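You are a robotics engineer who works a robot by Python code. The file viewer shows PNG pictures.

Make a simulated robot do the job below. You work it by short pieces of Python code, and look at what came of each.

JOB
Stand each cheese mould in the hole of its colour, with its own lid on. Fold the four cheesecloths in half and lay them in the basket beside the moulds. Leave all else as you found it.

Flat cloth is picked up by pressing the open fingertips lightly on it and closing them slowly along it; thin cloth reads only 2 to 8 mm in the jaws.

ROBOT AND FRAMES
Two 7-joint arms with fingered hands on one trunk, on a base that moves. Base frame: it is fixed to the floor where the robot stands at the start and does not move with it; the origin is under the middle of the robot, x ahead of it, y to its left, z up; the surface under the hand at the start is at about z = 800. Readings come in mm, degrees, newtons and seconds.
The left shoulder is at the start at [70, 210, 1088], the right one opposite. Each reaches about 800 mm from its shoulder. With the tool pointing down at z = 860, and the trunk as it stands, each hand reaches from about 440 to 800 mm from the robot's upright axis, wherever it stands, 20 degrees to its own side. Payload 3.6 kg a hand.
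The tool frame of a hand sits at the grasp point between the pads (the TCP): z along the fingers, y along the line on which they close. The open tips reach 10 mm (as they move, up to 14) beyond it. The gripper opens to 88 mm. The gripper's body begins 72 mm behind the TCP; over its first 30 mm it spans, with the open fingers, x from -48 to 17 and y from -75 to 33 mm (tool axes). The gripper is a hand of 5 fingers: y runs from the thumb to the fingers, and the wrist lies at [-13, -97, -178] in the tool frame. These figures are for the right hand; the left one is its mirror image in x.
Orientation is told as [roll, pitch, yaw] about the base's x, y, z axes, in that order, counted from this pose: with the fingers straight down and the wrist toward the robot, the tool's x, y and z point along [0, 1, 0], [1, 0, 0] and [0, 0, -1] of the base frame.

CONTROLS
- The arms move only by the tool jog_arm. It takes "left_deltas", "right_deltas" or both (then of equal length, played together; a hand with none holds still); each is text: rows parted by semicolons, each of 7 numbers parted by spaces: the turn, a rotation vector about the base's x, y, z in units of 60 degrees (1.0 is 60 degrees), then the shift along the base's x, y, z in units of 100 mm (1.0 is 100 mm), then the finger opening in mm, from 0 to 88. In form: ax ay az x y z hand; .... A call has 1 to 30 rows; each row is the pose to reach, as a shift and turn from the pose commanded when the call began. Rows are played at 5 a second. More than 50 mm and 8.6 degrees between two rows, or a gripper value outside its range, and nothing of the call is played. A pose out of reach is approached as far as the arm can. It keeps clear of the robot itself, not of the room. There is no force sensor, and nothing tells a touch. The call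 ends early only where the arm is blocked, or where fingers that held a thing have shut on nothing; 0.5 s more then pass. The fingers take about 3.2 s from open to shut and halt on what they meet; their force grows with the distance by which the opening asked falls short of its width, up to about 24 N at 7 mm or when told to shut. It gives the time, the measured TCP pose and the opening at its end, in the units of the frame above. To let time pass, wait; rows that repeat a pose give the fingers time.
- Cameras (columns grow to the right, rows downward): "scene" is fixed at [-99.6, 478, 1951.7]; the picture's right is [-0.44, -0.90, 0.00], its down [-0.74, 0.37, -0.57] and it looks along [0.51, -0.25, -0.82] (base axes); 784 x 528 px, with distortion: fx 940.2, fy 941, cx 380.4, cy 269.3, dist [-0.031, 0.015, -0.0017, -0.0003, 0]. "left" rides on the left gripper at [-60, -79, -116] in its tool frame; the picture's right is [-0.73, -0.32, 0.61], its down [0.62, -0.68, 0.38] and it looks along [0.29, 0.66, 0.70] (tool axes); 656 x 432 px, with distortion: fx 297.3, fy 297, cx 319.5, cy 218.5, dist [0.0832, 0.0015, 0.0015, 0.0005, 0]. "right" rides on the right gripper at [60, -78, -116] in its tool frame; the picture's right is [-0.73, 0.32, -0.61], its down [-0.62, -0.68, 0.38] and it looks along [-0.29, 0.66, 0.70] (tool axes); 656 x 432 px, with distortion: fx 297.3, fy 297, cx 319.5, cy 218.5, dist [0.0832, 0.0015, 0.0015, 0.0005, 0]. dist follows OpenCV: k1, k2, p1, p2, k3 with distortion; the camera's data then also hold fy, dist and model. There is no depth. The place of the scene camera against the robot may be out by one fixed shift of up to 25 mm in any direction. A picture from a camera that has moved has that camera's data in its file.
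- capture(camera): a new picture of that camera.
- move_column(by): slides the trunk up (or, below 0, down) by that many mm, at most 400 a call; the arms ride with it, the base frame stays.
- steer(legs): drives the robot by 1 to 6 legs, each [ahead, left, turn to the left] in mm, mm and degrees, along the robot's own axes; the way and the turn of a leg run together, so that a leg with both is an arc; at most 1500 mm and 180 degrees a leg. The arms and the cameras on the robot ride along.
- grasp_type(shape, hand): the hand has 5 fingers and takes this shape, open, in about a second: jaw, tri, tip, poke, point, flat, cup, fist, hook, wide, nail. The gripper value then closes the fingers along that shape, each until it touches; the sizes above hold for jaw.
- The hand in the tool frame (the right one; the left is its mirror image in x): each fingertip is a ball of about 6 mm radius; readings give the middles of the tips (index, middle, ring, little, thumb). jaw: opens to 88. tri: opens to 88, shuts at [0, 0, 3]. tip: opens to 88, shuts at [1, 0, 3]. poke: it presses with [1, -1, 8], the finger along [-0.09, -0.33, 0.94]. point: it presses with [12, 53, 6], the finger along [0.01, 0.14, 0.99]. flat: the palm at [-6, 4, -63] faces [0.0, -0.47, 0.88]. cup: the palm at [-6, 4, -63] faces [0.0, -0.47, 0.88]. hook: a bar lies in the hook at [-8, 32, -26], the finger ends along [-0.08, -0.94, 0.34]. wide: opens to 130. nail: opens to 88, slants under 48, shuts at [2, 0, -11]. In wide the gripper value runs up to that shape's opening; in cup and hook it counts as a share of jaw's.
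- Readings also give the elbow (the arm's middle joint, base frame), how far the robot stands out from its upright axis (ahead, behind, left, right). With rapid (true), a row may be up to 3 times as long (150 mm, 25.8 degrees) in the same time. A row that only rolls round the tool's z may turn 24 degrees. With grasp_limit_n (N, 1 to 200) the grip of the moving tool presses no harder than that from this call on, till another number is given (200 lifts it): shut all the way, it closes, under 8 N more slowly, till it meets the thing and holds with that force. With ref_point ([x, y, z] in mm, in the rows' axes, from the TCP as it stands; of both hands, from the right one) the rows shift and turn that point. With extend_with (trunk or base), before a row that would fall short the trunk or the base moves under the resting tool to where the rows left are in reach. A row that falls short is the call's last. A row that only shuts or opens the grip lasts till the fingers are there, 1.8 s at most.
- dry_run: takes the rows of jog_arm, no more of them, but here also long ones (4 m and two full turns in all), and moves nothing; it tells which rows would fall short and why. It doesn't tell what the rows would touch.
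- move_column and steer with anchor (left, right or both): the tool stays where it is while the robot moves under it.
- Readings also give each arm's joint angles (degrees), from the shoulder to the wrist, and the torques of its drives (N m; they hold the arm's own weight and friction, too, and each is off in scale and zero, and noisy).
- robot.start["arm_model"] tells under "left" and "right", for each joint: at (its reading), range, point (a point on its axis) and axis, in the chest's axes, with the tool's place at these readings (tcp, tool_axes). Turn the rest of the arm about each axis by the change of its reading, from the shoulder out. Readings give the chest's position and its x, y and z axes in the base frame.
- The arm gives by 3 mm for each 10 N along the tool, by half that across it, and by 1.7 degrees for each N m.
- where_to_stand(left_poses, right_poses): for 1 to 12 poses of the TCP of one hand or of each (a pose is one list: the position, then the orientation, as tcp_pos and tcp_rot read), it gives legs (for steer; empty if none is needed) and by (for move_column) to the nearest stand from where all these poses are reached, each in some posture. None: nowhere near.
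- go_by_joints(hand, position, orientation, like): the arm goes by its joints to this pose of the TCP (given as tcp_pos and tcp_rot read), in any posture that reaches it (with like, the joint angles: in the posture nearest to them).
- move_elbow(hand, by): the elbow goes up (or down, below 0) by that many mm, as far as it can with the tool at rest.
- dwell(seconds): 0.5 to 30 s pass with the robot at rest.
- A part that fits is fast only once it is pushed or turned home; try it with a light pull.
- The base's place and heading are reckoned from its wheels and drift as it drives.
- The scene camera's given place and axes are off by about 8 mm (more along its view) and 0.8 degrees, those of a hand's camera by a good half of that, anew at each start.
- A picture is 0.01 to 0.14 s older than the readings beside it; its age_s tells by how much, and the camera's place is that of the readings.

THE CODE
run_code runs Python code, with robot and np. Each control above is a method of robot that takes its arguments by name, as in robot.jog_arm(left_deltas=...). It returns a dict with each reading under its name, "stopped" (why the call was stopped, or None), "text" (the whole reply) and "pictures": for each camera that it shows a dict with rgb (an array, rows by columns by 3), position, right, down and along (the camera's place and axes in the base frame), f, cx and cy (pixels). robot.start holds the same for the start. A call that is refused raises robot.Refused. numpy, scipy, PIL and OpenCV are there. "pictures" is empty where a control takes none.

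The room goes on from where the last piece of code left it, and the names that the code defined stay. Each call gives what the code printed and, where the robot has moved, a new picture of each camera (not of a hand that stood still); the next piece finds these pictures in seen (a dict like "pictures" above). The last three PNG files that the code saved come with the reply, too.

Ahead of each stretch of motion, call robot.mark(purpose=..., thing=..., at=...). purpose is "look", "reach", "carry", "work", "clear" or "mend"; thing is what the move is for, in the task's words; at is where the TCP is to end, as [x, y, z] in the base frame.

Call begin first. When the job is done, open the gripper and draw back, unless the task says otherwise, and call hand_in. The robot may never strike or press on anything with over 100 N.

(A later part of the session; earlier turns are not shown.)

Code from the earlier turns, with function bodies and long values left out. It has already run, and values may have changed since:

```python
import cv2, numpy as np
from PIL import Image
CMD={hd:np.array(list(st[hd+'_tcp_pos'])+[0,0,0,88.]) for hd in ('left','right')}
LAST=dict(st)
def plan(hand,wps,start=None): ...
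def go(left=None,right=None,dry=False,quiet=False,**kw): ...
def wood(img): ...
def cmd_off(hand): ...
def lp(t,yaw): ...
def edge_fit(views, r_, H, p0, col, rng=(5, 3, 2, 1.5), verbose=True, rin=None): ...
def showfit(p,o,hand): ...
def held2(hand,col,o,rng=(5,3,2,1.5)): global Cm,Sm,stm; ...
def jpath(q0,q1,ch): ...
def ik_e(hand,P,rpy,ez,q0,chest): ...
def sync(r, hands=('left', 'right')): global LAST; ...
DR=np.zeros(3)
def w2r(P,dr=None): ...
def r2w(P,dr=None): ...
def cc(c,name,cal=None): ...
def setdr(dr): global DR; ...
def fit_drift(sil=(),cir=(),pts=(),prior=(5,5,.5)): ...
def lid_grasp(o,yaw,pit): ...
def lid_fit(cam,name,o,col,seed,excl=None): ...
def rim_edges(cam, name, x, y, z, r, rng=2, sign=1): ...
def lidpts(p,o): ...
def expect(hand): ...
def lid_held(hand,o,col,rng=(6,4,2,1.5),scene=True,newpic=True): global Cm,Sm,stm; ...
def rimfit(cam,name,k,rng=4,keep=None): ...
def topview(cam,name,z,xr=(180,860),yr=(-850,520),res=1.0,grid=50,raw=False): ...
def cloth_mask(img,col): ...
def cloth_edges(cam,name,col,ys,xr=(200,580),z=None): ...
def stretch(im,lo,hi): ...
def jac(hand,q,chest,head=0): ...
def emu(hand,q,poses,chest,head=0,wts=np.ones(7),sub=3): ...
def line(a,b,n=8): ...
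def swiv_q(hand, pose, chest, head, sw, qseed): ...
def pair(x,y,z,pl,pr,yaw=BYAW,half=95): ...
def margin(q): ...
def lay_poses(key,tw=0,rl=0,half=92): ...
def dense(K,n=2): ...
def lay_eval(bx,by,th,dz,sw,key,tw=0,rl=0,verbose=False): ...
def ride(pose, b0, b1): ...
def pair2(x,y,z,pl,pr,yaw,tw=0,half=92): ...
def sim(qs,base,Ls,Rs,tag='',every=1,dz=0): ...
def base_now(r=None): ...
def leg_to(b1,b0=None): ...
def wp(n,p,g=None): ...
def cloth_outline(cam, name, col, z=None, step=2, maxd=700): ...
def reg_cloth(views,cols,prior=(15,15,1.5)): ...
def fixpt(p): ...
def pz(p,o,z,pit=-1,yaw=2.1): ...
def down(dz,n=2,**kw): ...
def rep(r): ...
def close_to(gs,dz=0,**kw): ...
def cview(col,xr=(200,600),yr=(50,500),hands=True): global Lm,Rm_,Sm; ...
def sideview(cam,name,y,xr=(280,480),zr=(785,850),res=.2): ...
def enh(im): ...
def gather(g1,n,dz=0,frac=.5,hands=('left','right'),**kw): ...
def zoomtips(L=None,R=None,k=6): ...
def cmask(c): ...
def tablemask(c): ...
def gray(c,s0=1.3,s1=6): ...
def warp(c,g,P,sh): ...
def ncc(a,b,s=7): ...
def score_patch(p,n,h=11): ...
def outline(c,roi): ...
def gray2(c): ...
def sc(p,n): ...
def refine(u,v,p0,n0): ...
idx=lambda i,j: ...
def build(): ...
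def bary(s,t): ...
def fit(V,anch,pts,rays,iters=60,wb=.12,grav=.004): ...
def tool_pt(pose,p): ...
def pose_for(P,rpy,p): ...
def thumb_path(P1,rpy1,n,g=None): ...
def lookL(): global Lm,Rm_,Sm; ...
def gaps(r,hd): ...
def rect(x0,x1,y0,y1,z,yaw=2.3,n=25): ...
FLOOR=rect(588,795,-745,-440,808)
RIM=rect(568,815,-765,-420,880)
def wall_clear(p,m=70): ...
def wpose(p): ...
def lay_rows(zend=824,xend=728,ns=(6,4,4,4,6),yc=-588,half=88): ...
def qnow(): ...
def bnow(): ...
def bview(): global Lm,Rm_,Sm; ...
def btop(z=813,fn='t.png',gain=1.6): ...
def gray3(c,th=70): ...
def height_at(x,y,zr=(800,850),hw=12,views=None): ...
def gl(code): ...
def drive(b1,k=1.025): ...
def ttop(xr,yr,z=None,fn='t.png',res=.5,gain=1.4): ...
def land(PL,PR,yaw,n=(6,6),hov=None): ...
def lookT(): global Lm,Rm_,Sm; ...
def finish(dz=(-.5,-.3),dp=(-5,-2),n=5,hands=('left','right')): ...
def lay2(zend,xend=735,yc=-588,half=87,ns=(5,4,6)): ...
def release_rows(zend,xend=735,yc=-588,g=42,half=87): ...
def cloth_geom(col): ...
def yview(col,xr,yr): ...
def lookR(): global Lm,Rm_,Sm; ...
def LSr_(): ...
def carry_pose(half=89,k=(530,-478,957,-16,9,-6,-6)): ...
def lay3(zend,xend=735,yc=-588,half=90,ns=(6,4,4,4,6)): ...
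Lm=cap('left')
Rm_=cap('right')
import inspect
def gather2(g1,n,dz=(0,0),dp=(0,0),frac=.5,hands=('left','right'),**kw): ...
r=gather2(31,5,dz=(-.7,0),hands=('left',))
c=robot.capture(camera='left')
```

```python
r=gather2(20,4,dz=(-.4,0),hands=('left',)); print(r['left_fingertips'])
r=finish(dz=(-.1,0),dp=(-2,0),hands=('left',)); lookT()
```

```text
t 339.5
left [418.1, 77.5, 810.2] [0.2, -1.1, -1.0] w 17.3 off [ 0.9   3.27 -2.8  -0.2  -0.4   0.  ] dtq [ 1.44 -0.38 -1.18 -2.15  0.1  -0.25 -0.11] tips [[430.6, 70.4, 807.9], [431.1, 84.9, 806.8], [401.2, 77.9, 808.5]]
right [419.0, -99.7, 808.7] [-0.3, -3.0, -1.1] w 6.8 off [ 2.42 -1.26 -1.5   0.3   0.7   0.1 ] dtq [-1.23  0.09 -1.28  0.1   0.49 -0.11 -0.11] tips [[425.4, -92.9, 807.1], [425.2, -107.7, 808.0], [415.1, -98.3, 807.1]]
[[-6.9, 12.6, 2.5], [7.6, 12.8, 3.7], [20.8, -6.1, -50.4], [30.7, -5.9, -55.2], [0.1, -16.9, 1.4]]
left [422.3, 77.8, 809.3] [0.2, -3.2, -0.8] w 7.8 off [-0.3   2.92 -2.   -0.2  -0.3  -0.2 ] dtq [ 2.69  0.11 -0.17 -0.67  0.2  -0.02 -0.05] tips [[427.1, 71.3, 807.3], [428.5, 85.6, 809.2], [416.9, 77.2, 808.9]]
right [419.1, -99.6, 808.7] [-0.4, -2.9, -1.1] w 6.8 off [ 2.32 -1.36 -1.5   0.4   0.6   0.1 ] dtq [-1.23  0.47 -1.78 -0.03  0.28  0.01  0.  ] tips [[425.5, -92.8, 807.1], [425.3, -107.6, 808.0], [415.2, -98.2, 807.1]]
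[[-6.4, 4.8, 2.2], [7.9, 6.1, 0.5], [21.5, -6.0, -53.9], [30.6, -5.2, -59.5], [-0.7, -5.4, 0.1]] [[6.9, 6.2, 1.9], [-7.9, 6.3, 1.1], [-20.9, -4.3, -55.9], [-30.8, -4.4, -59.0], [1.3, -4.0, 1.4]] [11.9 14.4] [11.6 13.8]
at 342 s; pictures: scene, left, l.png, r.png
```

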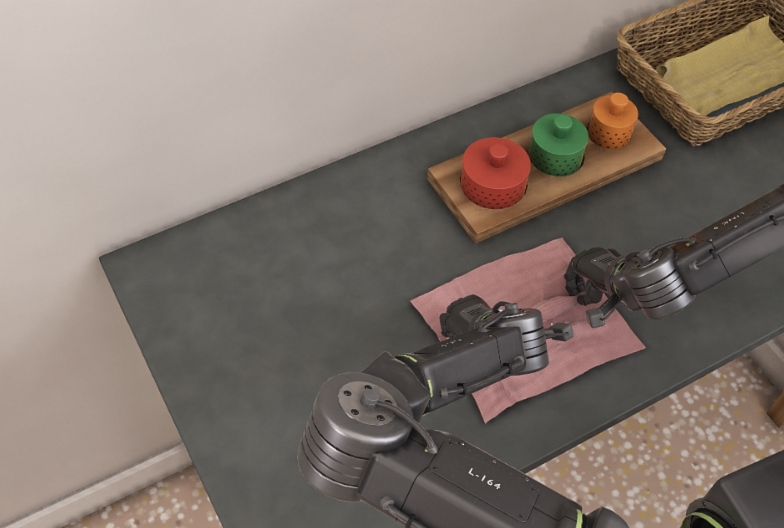

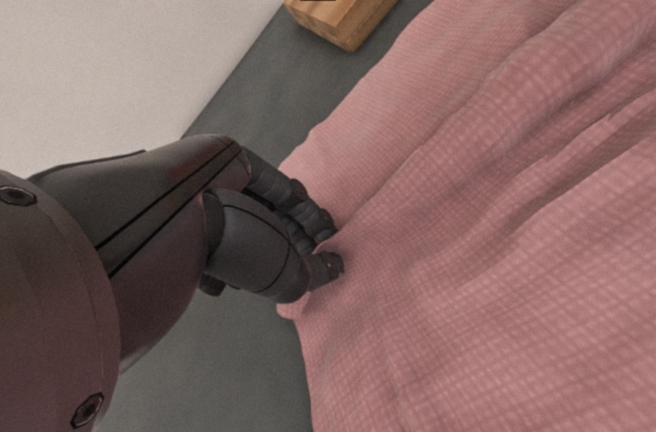

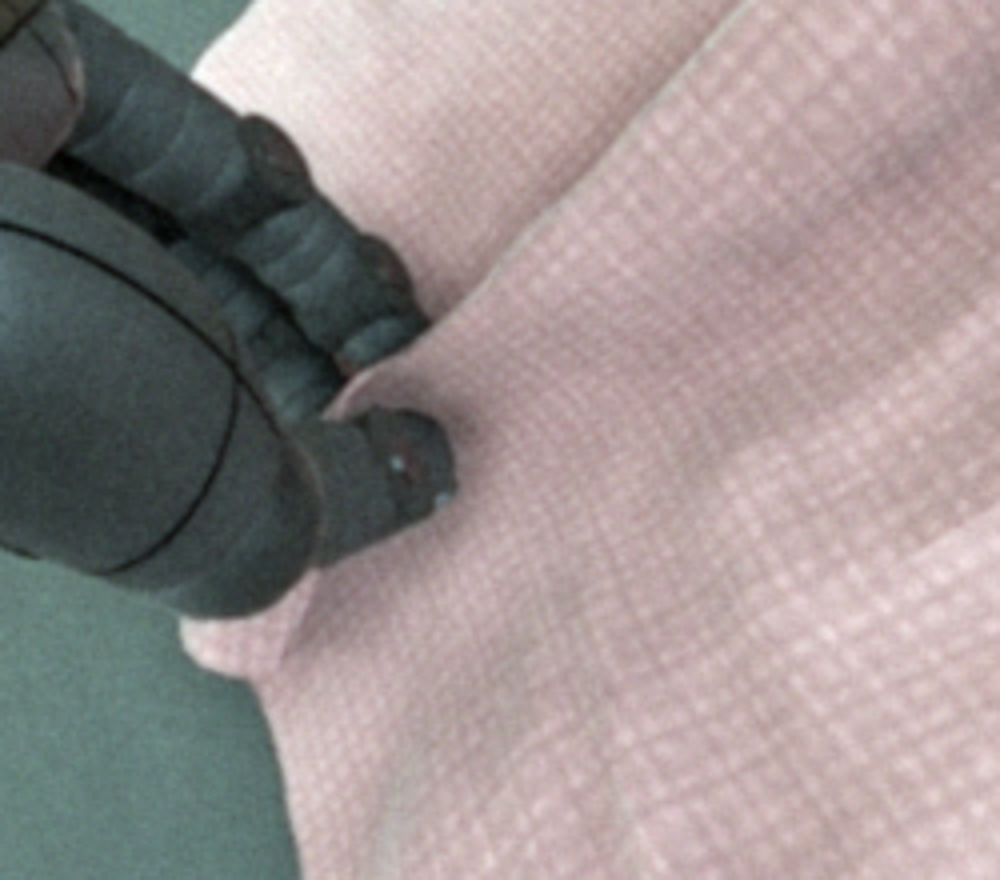

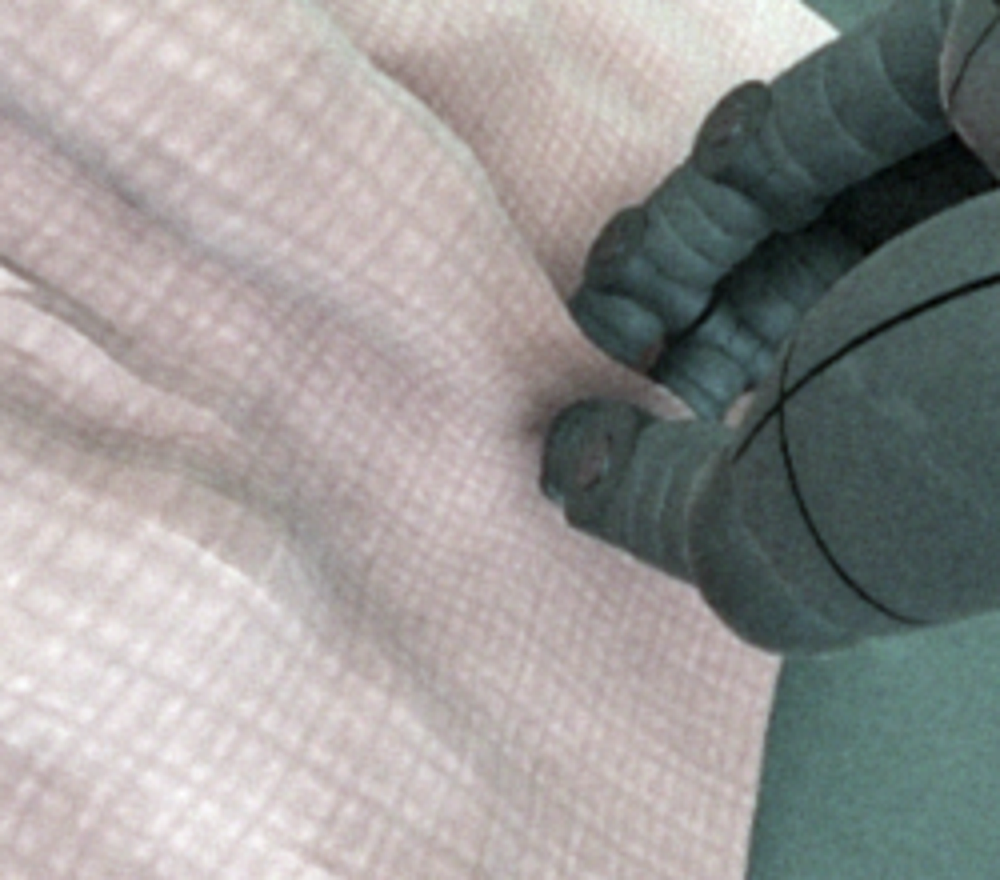

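```python
robot.mark(purpose='work',thing='pink cheesecloth (fold it in half by lifting its mid-line)',at=[420,77,890])
L1=np.r_[421,79,830,0,-4.5,-1]; R1=np.r_[420,-99.5,830,0,-2,-1]
L2=np.r_[420,77,890,0,-11,-1]; R2=np.r_[420,-99,890,0,2,-1]
YL=plan('left',[wp(5,L1),wp(6,L2)]); YR=plan('right',[wp(5,R1),wp(6,R2)])
sim(qnow(),bnow(),YL[:,:6],YR[:,:6],'lift',6)
r=go(left=YL,right=YR,quiet=True); rep(r); print(gaps(r,'left'),gaps(r,'right'))
```

```text
lift min wall clearance 354 max err 0.1 0.2
   L [ 105.   46. -123.  123.   40.  -63.   98.] R [ 101.   22. -115.  110.   51.  -68.  100.] [ 253. -373. 1129.] 358
   L [ 110.   48. -121.  128.   39.  -68.   98.] R [ 106.   23. -111.  109.   63.  -69.   92.] [ 245. -378. 1159.] 354
left [420.4, 73.8, 890.6] [0.3, -10.9, -0.8] w 2.4 off [-0.4  3.2 -0.6 -0.3 -0.1 -0.2] dtq [ 2.32 -0.77  0.38 -1.22 -0.05 -0.13 -0.02] tips [[425.3, 66.2, 888.7], [425.4, 81.4, 890.2], [414.2, 73.0, 888.2]]
right [419.5, -99.7, 888.8] [-0.4, 1.6, -1.1] w 6.8 off [0.5 0.7 1.2 0.4 0.4 0.1] dtq [ 0.51  0.73  0.25 -0.54  0.09  0.09 -0.07] tips [[425.8, -92.9, 886.7], [425.6, -108.0, 886.7], [415.5, -98.6, 888.6]]
[12.9 14.1] [11.9 13.9]
at 345 s; pictures: scene, right, left
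```

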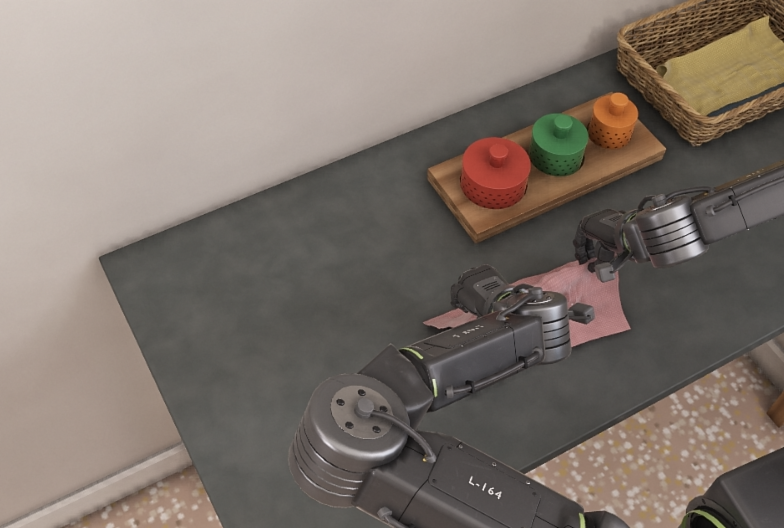

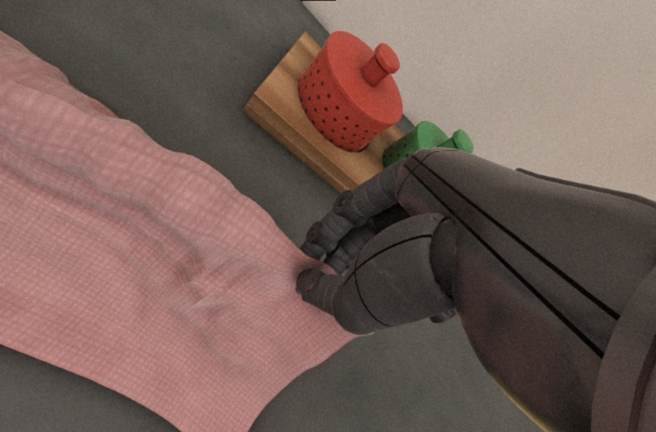

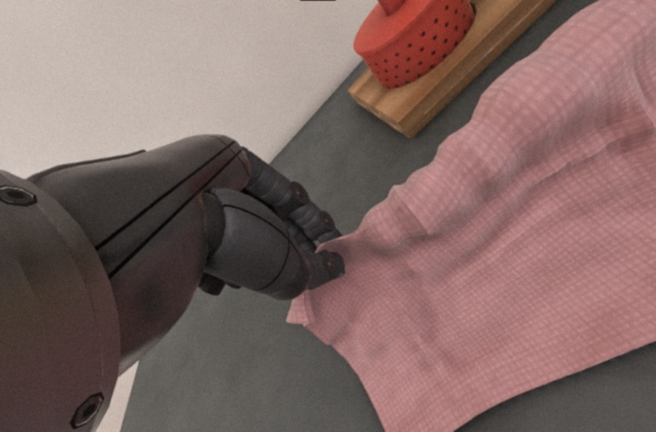

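```python
C=carry_pose(); print(np.round(C,1), bnow(), LSr_(), leg_to(LSr_(),bnow()))
L3=(np.r_[CMD['left'][:6]]*.7+C[0]*.3); R3=(np.r_[CMD['right'][:6]]*.7+C[1]*.3); L3[2]=R3[2]=938
YL=plan('left',[wp(4,L3),wp(6,C[0])]); YR=plan('right',[wp(4,R3),wp(6,C[1])])
print(np.linalg.norm(YL[:,:3]-YR[:,:3],axis=1).round(1))
sim(qnow(),bnow(),YL[:,:6],YR[:,:6],'carry',2)
```

```text
[[ 402.3  -72.2  957.     0.   -16.     7.8]
 [ 444.8 -245.   957.     0.     9.     7.8]] (-92.1, -52.2, np.float64(-2.4701410855658334)) (np.float64(86.04849775090014), np.float64(-196.57524084391184), np.float64(-21.612448959066878)) [205.3013538465399, -104.51931219535412, -19.142307873501046]
[175.9 175.7 175.6 175.5 175.6 175.9 176.4 177.1 177.7 178. ]
carry min wall clearance 256 max err 0.3 0.3
   L [ 112.   45. -119.  129.   43.  -71.   99.] R [ 108.   27. -110.  110.   66.  -69.   88.] [ 237. -394. 1169.] 338
   L [ 114.   40. -115.  128.   48.  -76.  102.] R [ 111.   32. -108.  110.   72.  -69.   79.] [ 221. -419. 1178.] 314
   L [ 118.   29. -117.  126.   52.  -79.  111.] R [ 112.   38. -108.  109.   76.  -67.   68.] [ 203. -446. 1177.] 287
   L [ 122.   17. -118.  121.   58.  -80.  119.] R [ 113.   44. -108.  106.   81.  -66.   56.] [ 185. -470. 1172.] 264
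   L [ 124.   12. -119.  118.   61.  -80.  122.] R [ 113.   46. -108.  104.   84.  -66.   50.] [ 177. -479. 1169.] 256
at 345 s; pictures: none, as the robot has not moved
```

```python
C=carry_pose(half=88.5,k=(530,-478,957,-18,9,-6,-6))
L3=(np.r_[CMD['left'][:6]]*.7+C[0]*.3); R3=(np.r_[CMD['right'][:6]]*.7+C[1]*.3); L3[2]=R3[2]=938; L3[4]=-16
YL=plan('left',[wp(4,L3),wp(6,C[0])]); YR=plan('right',[wp(4,R3),wp(6,C[1])])
robot.mark(purpose='carry',thing='pink cheesecloth to the basket',at=[float(x) for x in w2r([735,-498,831])])
r=go(left=YL,right=YR,quiet=True); rep(r); gl,gr=gaps(r,'left'),gaps(r,'right'); print(gl,gr)
if gl[0]>10.8 and gr[0]>10.8:
    r=drive(LSr_(),k=1.015); print(r['stopped'],bnow(),CMD,gaps(r,'left'),gaps(r,'right')); bview()
```

```text
left [403.2, -75.1, 958.2] [0.2, -17.9, 7.9] w 2.4 off [-0.79  2.45 -1.2  -0.2  -0.1  -0.07] dtq [ 2.86  3.13 -1.28 -3.23 -0.06 -0.43 -0.04] tips [[409.3, -81.8, 956.9], [407.0, -66.8, 958.3], [397.6, -76.8, 955.1]]
right [444.8, -245.1, 955.8] [-0.4, 8.3, 7.4] w 6.8 off [-0.08  0.59  1.2   0.4   0.7   0.43] dtq [-0.16 -2.14  0.49 -0.75  0.12  0.26  0.07] tips [[449.7, -237.5, 953.0], [451.8, -252.5, 953.0], [440.7, -244.6, 956.1]]
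[12.9 14.1] [11.9 13.9]
t 350.5 stopped: None base [80.6, -191.8, -21.0] chest [84.3, -198.0, 1085.2]
  left [545.9, -373.6, 957.7] [0.3, -17.8, -10.6] w 2.4 cmd [ 545.1 -371.1  956.5    0.1  -17.9  -10.7    0. ] q [130.6, 6.2, -124.7, 118.3, 63.2, -74.3, 127.4] tq [10.8, 1.59, 3.66, -3.23, -0.41, -0.41, 0.11] elbow [453.0, -103.0, 1273.0]
  right [531.5, -548.1, 955.2] [-0.3, 8.3, -11.1] w 6.8 cmd [ 531.4 -547.5  956.4    0.1    9.   -10.7    0. ] q [113.9, 46.0, -109.8, 104.8, 82.8, -64.8, 51.3] tq [13.52, -2.26, 5.51, -1.43, -0.54, -0.04, 0.06] elbow [201.0, -683.0, 1171.0]
None (82.8, -196.0, np.float64(-21.026815528157012)) {'left': array([ 545.11, -371.15,  956.5 ,    0.1 ,  -17.9 ,  -10.67,    0.  ]), 'right': array([ 531.42, -547.51,  956.4 ,    0.1 ,    9.  ,  -10.67,    0.  ])} [12.1 14.1] [11.9 13.9]
at 351 s; pictures: scene, right, left, r.png, l.png
```

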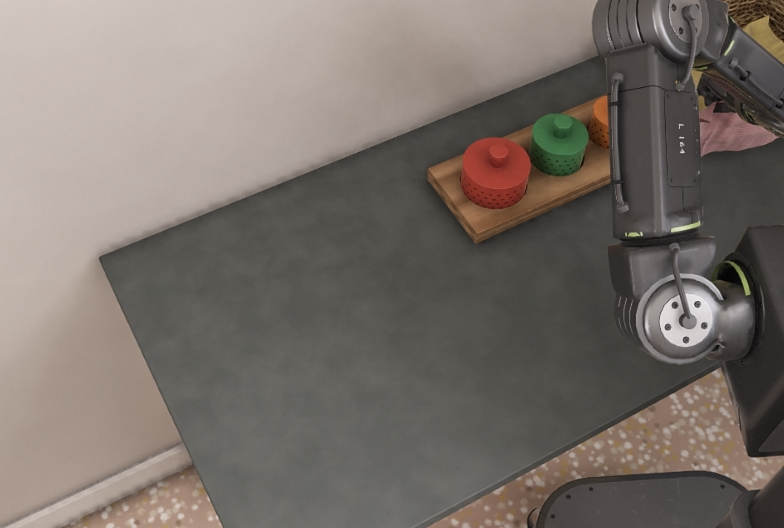

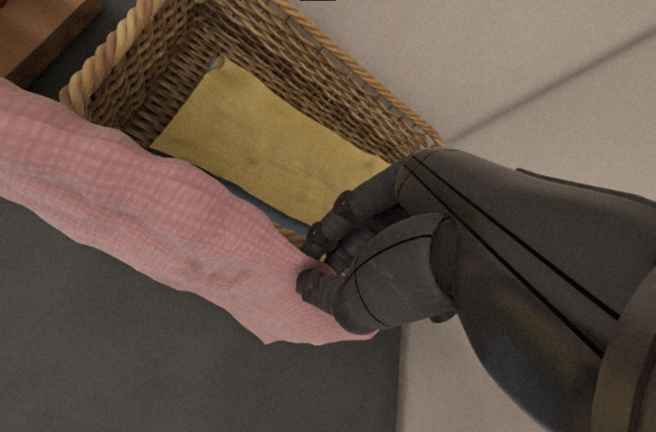

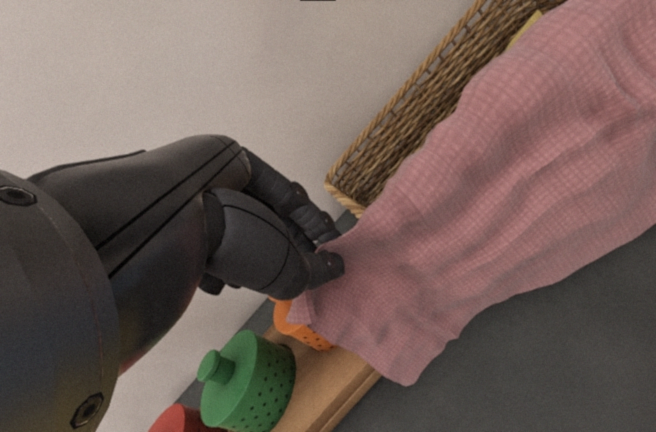

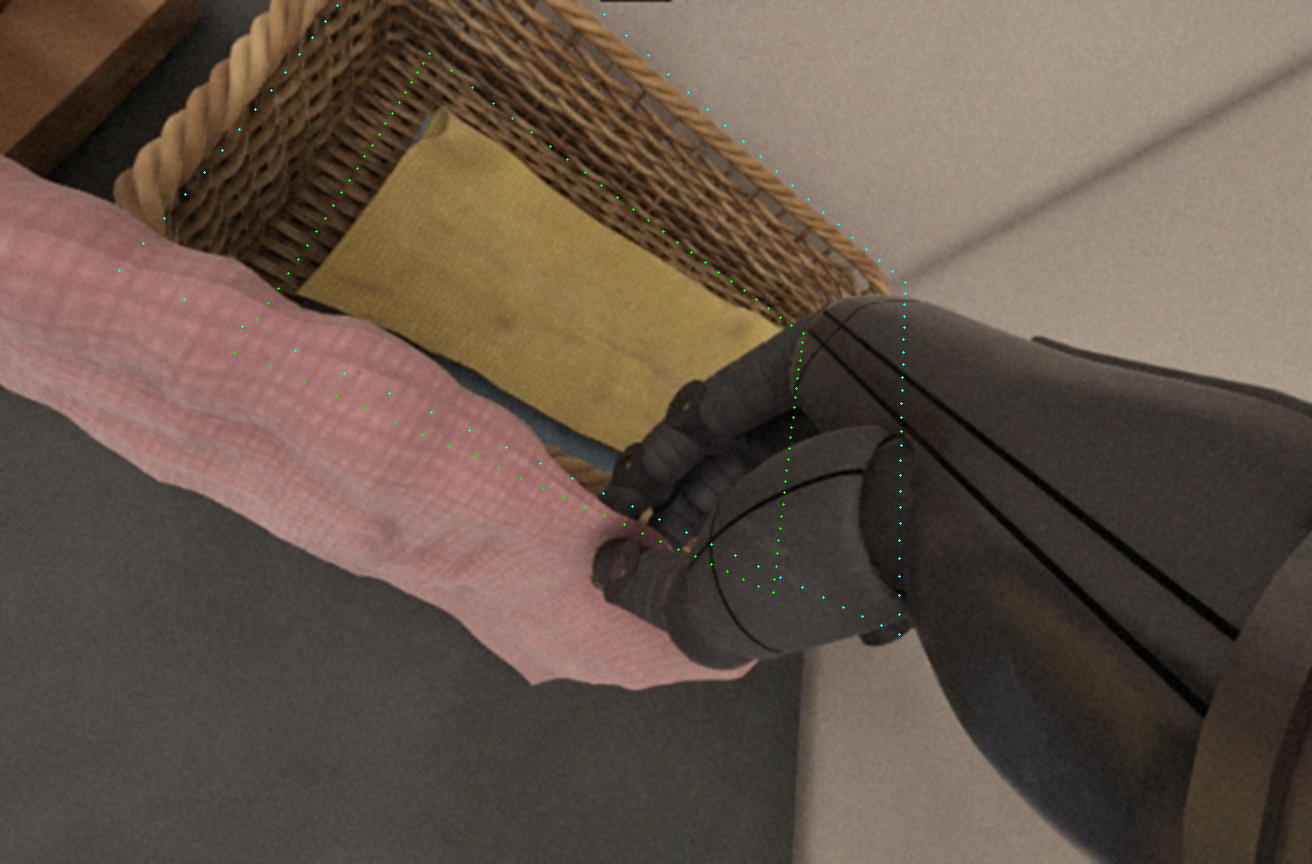

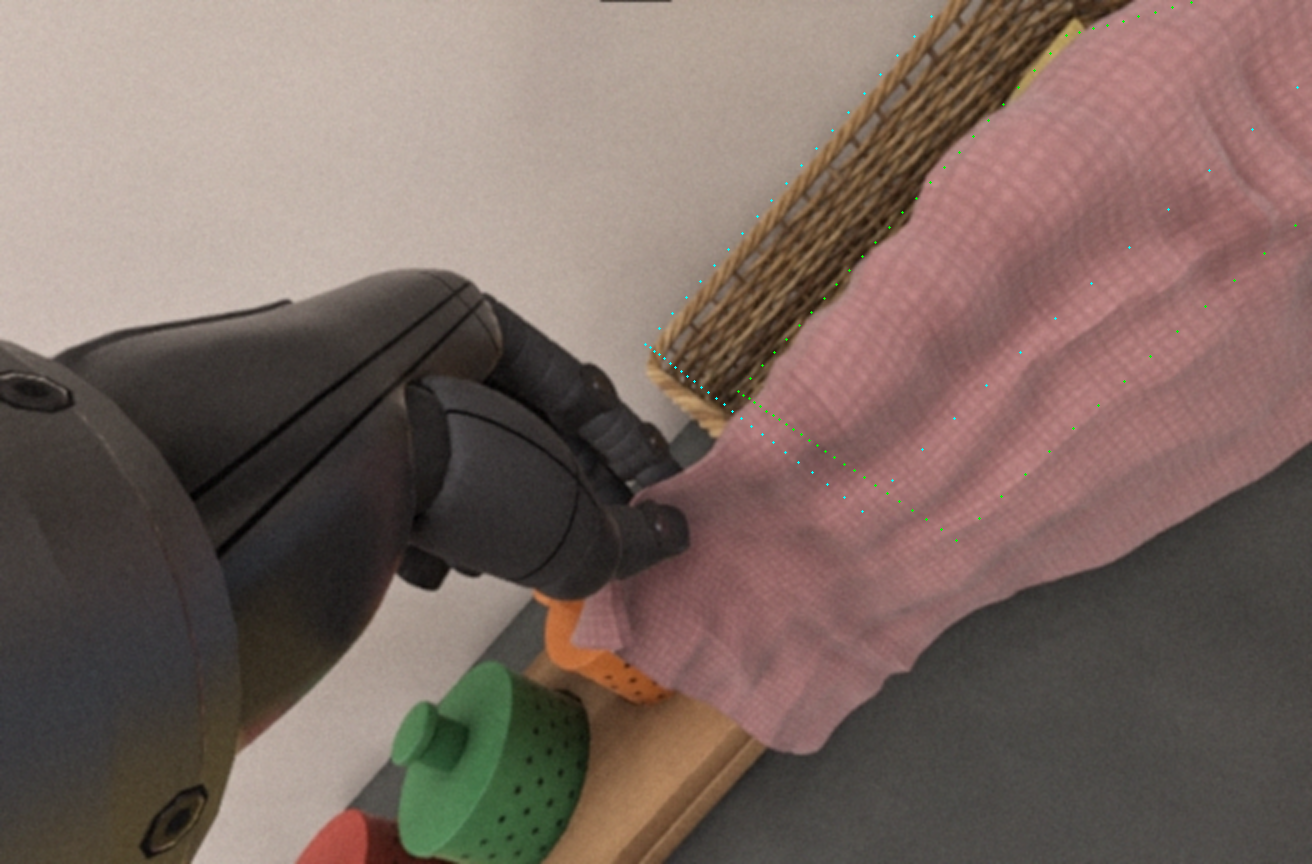

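```python
print(RIM[::len(RIM)//8].round(0), RIM.min(0),RIM.max(0)); print(FLOOR.min(0),FLOOR.max(0))
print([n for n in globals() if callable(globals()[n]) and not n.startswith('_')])
def rimtop(z,fn='t.png'):
    ims=[]
    for c,n in((Lm,'left'),(Rm_,'right')):
        xr=(540,840); yr=(-790,-370); im=np.clip(topview(c,n,z,xr,yr,.5,grid=20).astype(float)*1.5,0,255).astype(np.uint8)
        for p in w2r(RIM): cv2.circle(im,(int((yr[1]-p[1])/.5),int((xr[1]-p[0])/.5)),2,(255,0,0),-1)
        ims.append(im)
    Image.fromarray(np.hstack(ims)).save(fn)
rimtop(RIM[0,2])
```

```text
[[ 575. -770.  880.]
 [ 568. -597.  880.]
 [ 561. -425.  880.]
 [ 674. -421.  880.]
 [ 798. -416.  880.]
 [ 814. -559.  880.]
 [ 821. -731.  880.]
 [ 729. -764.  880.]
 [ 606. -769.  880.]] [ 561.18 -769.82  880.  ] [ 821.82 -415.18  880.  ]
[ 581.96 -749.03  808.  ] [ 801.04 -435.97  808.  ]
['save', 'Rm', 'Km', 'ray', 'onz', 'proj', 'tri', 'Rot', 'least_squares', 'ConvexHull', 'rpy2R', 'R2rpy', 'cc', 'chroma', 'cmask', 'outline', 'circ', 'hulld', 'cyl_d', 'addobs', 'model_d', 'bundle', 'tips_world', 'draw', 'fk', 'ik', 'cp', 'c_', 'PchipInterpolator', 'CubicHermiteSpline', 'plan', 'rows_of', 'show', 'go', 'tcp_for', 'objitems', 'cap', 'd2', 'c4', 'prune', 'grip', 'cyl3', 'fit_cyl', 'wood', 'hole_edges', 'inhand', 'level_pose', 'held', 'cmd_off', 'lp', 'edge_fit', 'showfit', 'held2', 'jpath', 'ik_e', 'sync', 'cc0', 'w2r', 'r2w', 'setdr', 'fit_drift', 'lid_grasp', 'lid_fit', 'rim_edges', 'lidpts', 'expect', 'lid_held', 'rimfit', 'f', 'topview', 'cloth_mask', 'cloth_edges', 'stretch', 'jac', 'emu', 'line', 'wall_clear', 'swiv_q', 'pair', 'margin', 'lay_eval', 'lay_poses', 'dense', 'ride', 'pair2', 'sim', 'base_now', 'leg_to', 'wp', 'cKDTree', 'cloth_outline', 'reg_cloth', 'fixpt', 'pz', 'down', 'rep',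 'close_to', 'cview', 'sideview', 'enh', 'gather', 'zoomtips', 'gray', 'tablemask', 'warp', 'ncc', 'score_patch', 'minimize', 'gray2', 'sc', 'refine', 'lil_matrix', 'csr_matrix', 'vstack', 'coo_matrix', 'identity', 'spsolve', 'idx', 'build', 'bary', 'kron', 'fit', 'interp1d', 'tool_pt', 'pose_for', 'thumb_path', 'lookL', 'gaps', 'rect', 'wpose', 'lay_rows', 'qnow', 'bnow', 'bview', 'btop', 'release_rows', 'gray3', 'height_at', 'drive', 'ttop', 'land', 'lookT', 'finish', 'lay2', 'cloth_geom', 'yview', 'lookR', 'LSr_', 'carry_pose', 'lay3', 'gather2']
at 351 s; pictures: t.png
```

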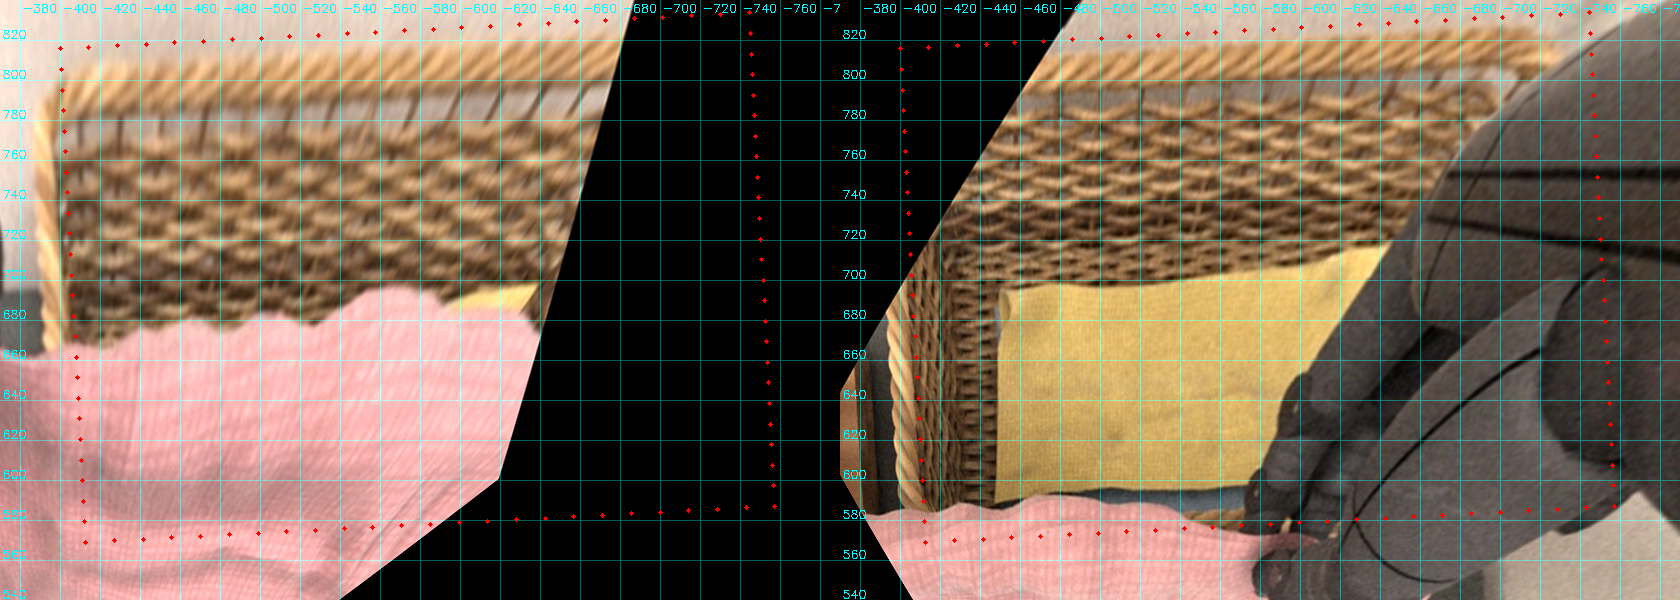

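```python
im=np.clip(topview(Rm_,'right',820,(560,820),(-770,-390),.4,grid=20).astype(float)*1.6,0,255).astype(np.uint8)
for p in w2r(FLOOR): cv2.circle(im,(int((-390-p[1])/.4),int((820-p[0])/.4)),2,(255,0,0),-1)
YL,YR=lay3(831)
for Y in (YL,YR):
    for p in Y[5:]: cv2.circle(im,(int((-390-p[1])/.4),int((820-p[0])/.4)),3,(255,0,255),-1)
Image.fromarray(im).save('t.png'); print(YL[-1],YR[-1])
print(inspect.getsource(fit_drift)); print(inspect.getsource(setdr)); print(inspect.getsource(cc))
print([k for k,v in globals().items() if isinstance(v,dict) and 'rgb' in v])
```

```text
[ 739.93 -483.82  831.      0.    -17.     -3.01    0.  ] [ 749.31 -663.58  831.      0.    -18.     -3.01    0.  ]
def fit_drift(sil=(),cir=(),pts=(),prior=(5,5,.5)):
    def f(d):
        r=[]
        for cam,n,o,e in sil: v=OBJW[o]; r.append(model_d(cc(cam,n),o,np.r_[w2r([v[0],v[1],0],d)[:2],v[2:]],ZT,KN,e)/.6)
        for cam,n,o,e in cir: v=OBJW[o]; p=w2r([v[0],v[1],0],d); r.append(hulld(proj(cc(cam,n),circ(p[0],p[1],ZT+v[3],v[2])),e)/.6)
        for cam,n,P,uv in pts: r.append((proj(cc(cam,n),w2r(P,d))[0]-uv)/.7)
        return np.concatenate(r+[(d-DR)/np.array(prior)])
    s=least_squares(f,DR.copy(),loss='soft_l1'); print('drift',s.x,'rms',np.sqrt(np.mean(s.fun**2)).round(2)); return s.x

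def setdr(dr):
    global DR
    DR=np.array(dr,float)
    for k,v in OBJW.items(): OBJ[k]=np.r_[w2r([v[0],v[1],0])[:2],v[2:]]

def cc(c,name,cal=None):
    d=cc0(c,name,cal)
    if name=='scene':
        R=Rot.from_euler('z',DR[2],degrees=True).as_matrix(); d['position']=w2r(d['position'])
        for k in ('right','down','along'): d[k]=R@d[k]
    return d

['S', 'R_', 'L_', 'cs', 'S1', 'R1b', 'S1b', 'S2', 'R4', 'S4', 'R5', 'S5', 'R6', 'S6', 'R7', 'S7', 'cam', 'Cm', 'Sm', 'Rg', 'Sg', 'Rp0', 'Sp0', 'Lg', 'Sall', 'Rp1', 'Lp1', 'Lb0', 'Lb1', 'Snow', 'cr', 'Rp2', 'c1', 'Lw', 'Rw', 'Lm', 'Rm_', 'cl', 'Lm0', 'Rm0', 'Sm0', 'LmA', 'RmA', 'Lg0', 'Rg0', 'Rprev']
at 351 s; pictures: t.png
```

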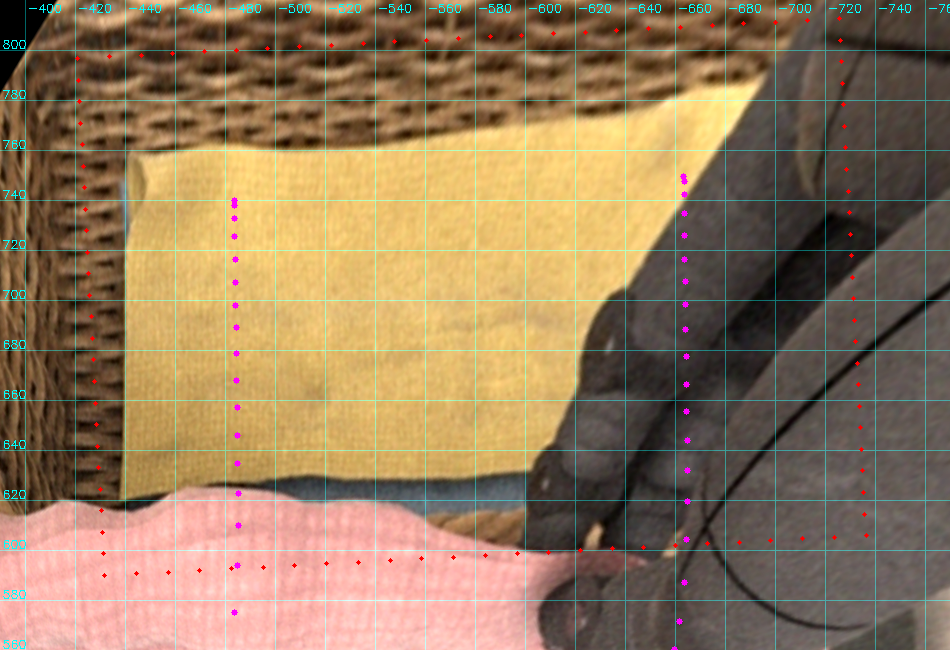

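```python
setdr(DR+[0,7.5,0]); YL,YR=lay3(831)
print(np.linalg.norm(YL[:,:3]-YR[:,:3],axis=1).round(1)); print(YL[::2].round(1))
q=sim(qnow(),bnow(),YL[:,:6],YR[:,:6],'lay',3)
```

```text
[177.1 177.5 178.2 178.9 179.5 180.  180.2 180.2 180.1 180.  180.  180.  180.  180.  180.  180.  180.  180.  180.  180.  180.  180.  180.  180. ]
[[ 545.3 -378.3  956.6    0.1  -17.9  -10.4    0. ]
 [ 546.6 -420.1  957.2    0.   -18.    -8.8    0. ]
 [ 549.1 -463.5  957.9    0.   -18.    -7.3    0. ]
 [ 558.7 -474.7  957.1    0.   -17.9   -7.     0. ]
 [ 593.7 -477.5  951.2    0.   -17.3   -7.     0. ]
 [ 622.6 -477.8  939.7    0.   -16.7   -6.8    0. ]
 [ 645.9 -477.5  915.7    0.   -16.1   -5.5    0. ]
 [ 667.9 -477.2  893.9    0.   -16.    -4.7    0. ]
 [ 688.8 -476.9  874.2    0.   -16.    -4.2    0. ]
 [ 706.9 -476.7  858.3    0.   -16.1   -3.8    0. ]
 [ 725.3 -476.5  843.     0.   -16.5   -3.4    0. ]
 [ 738.  -476.3  832.6    0.   -16.9   -3.1    0. ]]
lay min wall clearance 38 max err 0.2 0.2
   L [ 127.   -1. -123.  108.   67.  -75.  125.] R [ 112.   47. -109.   93.   91.  -66.   35.] [ 201. -688. 1165.] 38
   L [ 124.   -9. -121.   93.   71.  -76.  120.] R [ 109.   43. -108.   76.   98.  -69.   18.] [ 221. -680. 1157.] 45
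   L [ 120.   -8. -124.   86.   70.  -71.  114.] R [ 105.   37. -107.   66.   98.  -64.   14.] [ 250. -663. 1148.] 60
   L [ 115.   -8. -127.   78.   68.  -67.  110.] R [ 101.   33. -106.   59.   97.  -56.   11.] [ 272. -650. 1130.] 73
   L [ 109.   -9. -130.   69.   67.  -64.  108.] R [  95.   30. -105.   54.   95.  -46.    9.] [ 286. -640. 1104.] 81
   L [ 103.  -10. -132.   60.   66.  -60.  105.] R [  89.   27. -103.   48.   94.  -35.    6.] [ 297. -630. 1078.] 91
   L [  97.  -12. -133.   50.   65.  -57.  101.] R [ 84.  23. -99.  39.  97. -27.  -2.] [ 311. -610. 1050.] 111
   L [  93.  -13. -134.   42.   66.  -54.   98.] R [ 80.  18. -93.  31. 102. -24. -13.] [ 322. -590. 1032.] 129
at 351 s; pictures: none, as the robot has not moved
```

```python
YL,YR=lay3(831,half=89.5)
robot.mark(purpose='carry',thing='folded pink cheesecloth into the basket',at=[float(x) for x in YL[-1,:3]])
r=go(left=YL,right=YR,quiet=True); rep(r); print(gaps(r,'left'),gaps(r,'right')); bview(); btop(z=826)
```

```text
left [739.5, -478.8, 832.3] [0.1, -17.0, -3.0] w 2.4 off [ 0.46  1.98 -1.3  -0.1   0.   -0.01] dtq [ 7.44  0.13 -1.52 -0.47 -0.12 -0.06  0.01] tips [[745.6, -486.1, 831.0], [744.5, -471.6, 832.6], [733.6, -479.4, 829.3]]
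right [748.8, -655.8, 829.4] [-0.2, -18.6, -3.7] w 6.8 off [0.49 0.22 1.6  0.2  0.6  0.69] dtq [ 5.38  1.01 -1.59  0.78  0.47  0.5   0.07] tips [[755.7, -649.3, 829.6], [754.9, -664.4, 829.5], [745.2, -654.6, 827.8]]
[13.9 13.8] [11.9 13.9]
at 357 s; pictures: scene, right, left, r.png, l.png, t.png
```

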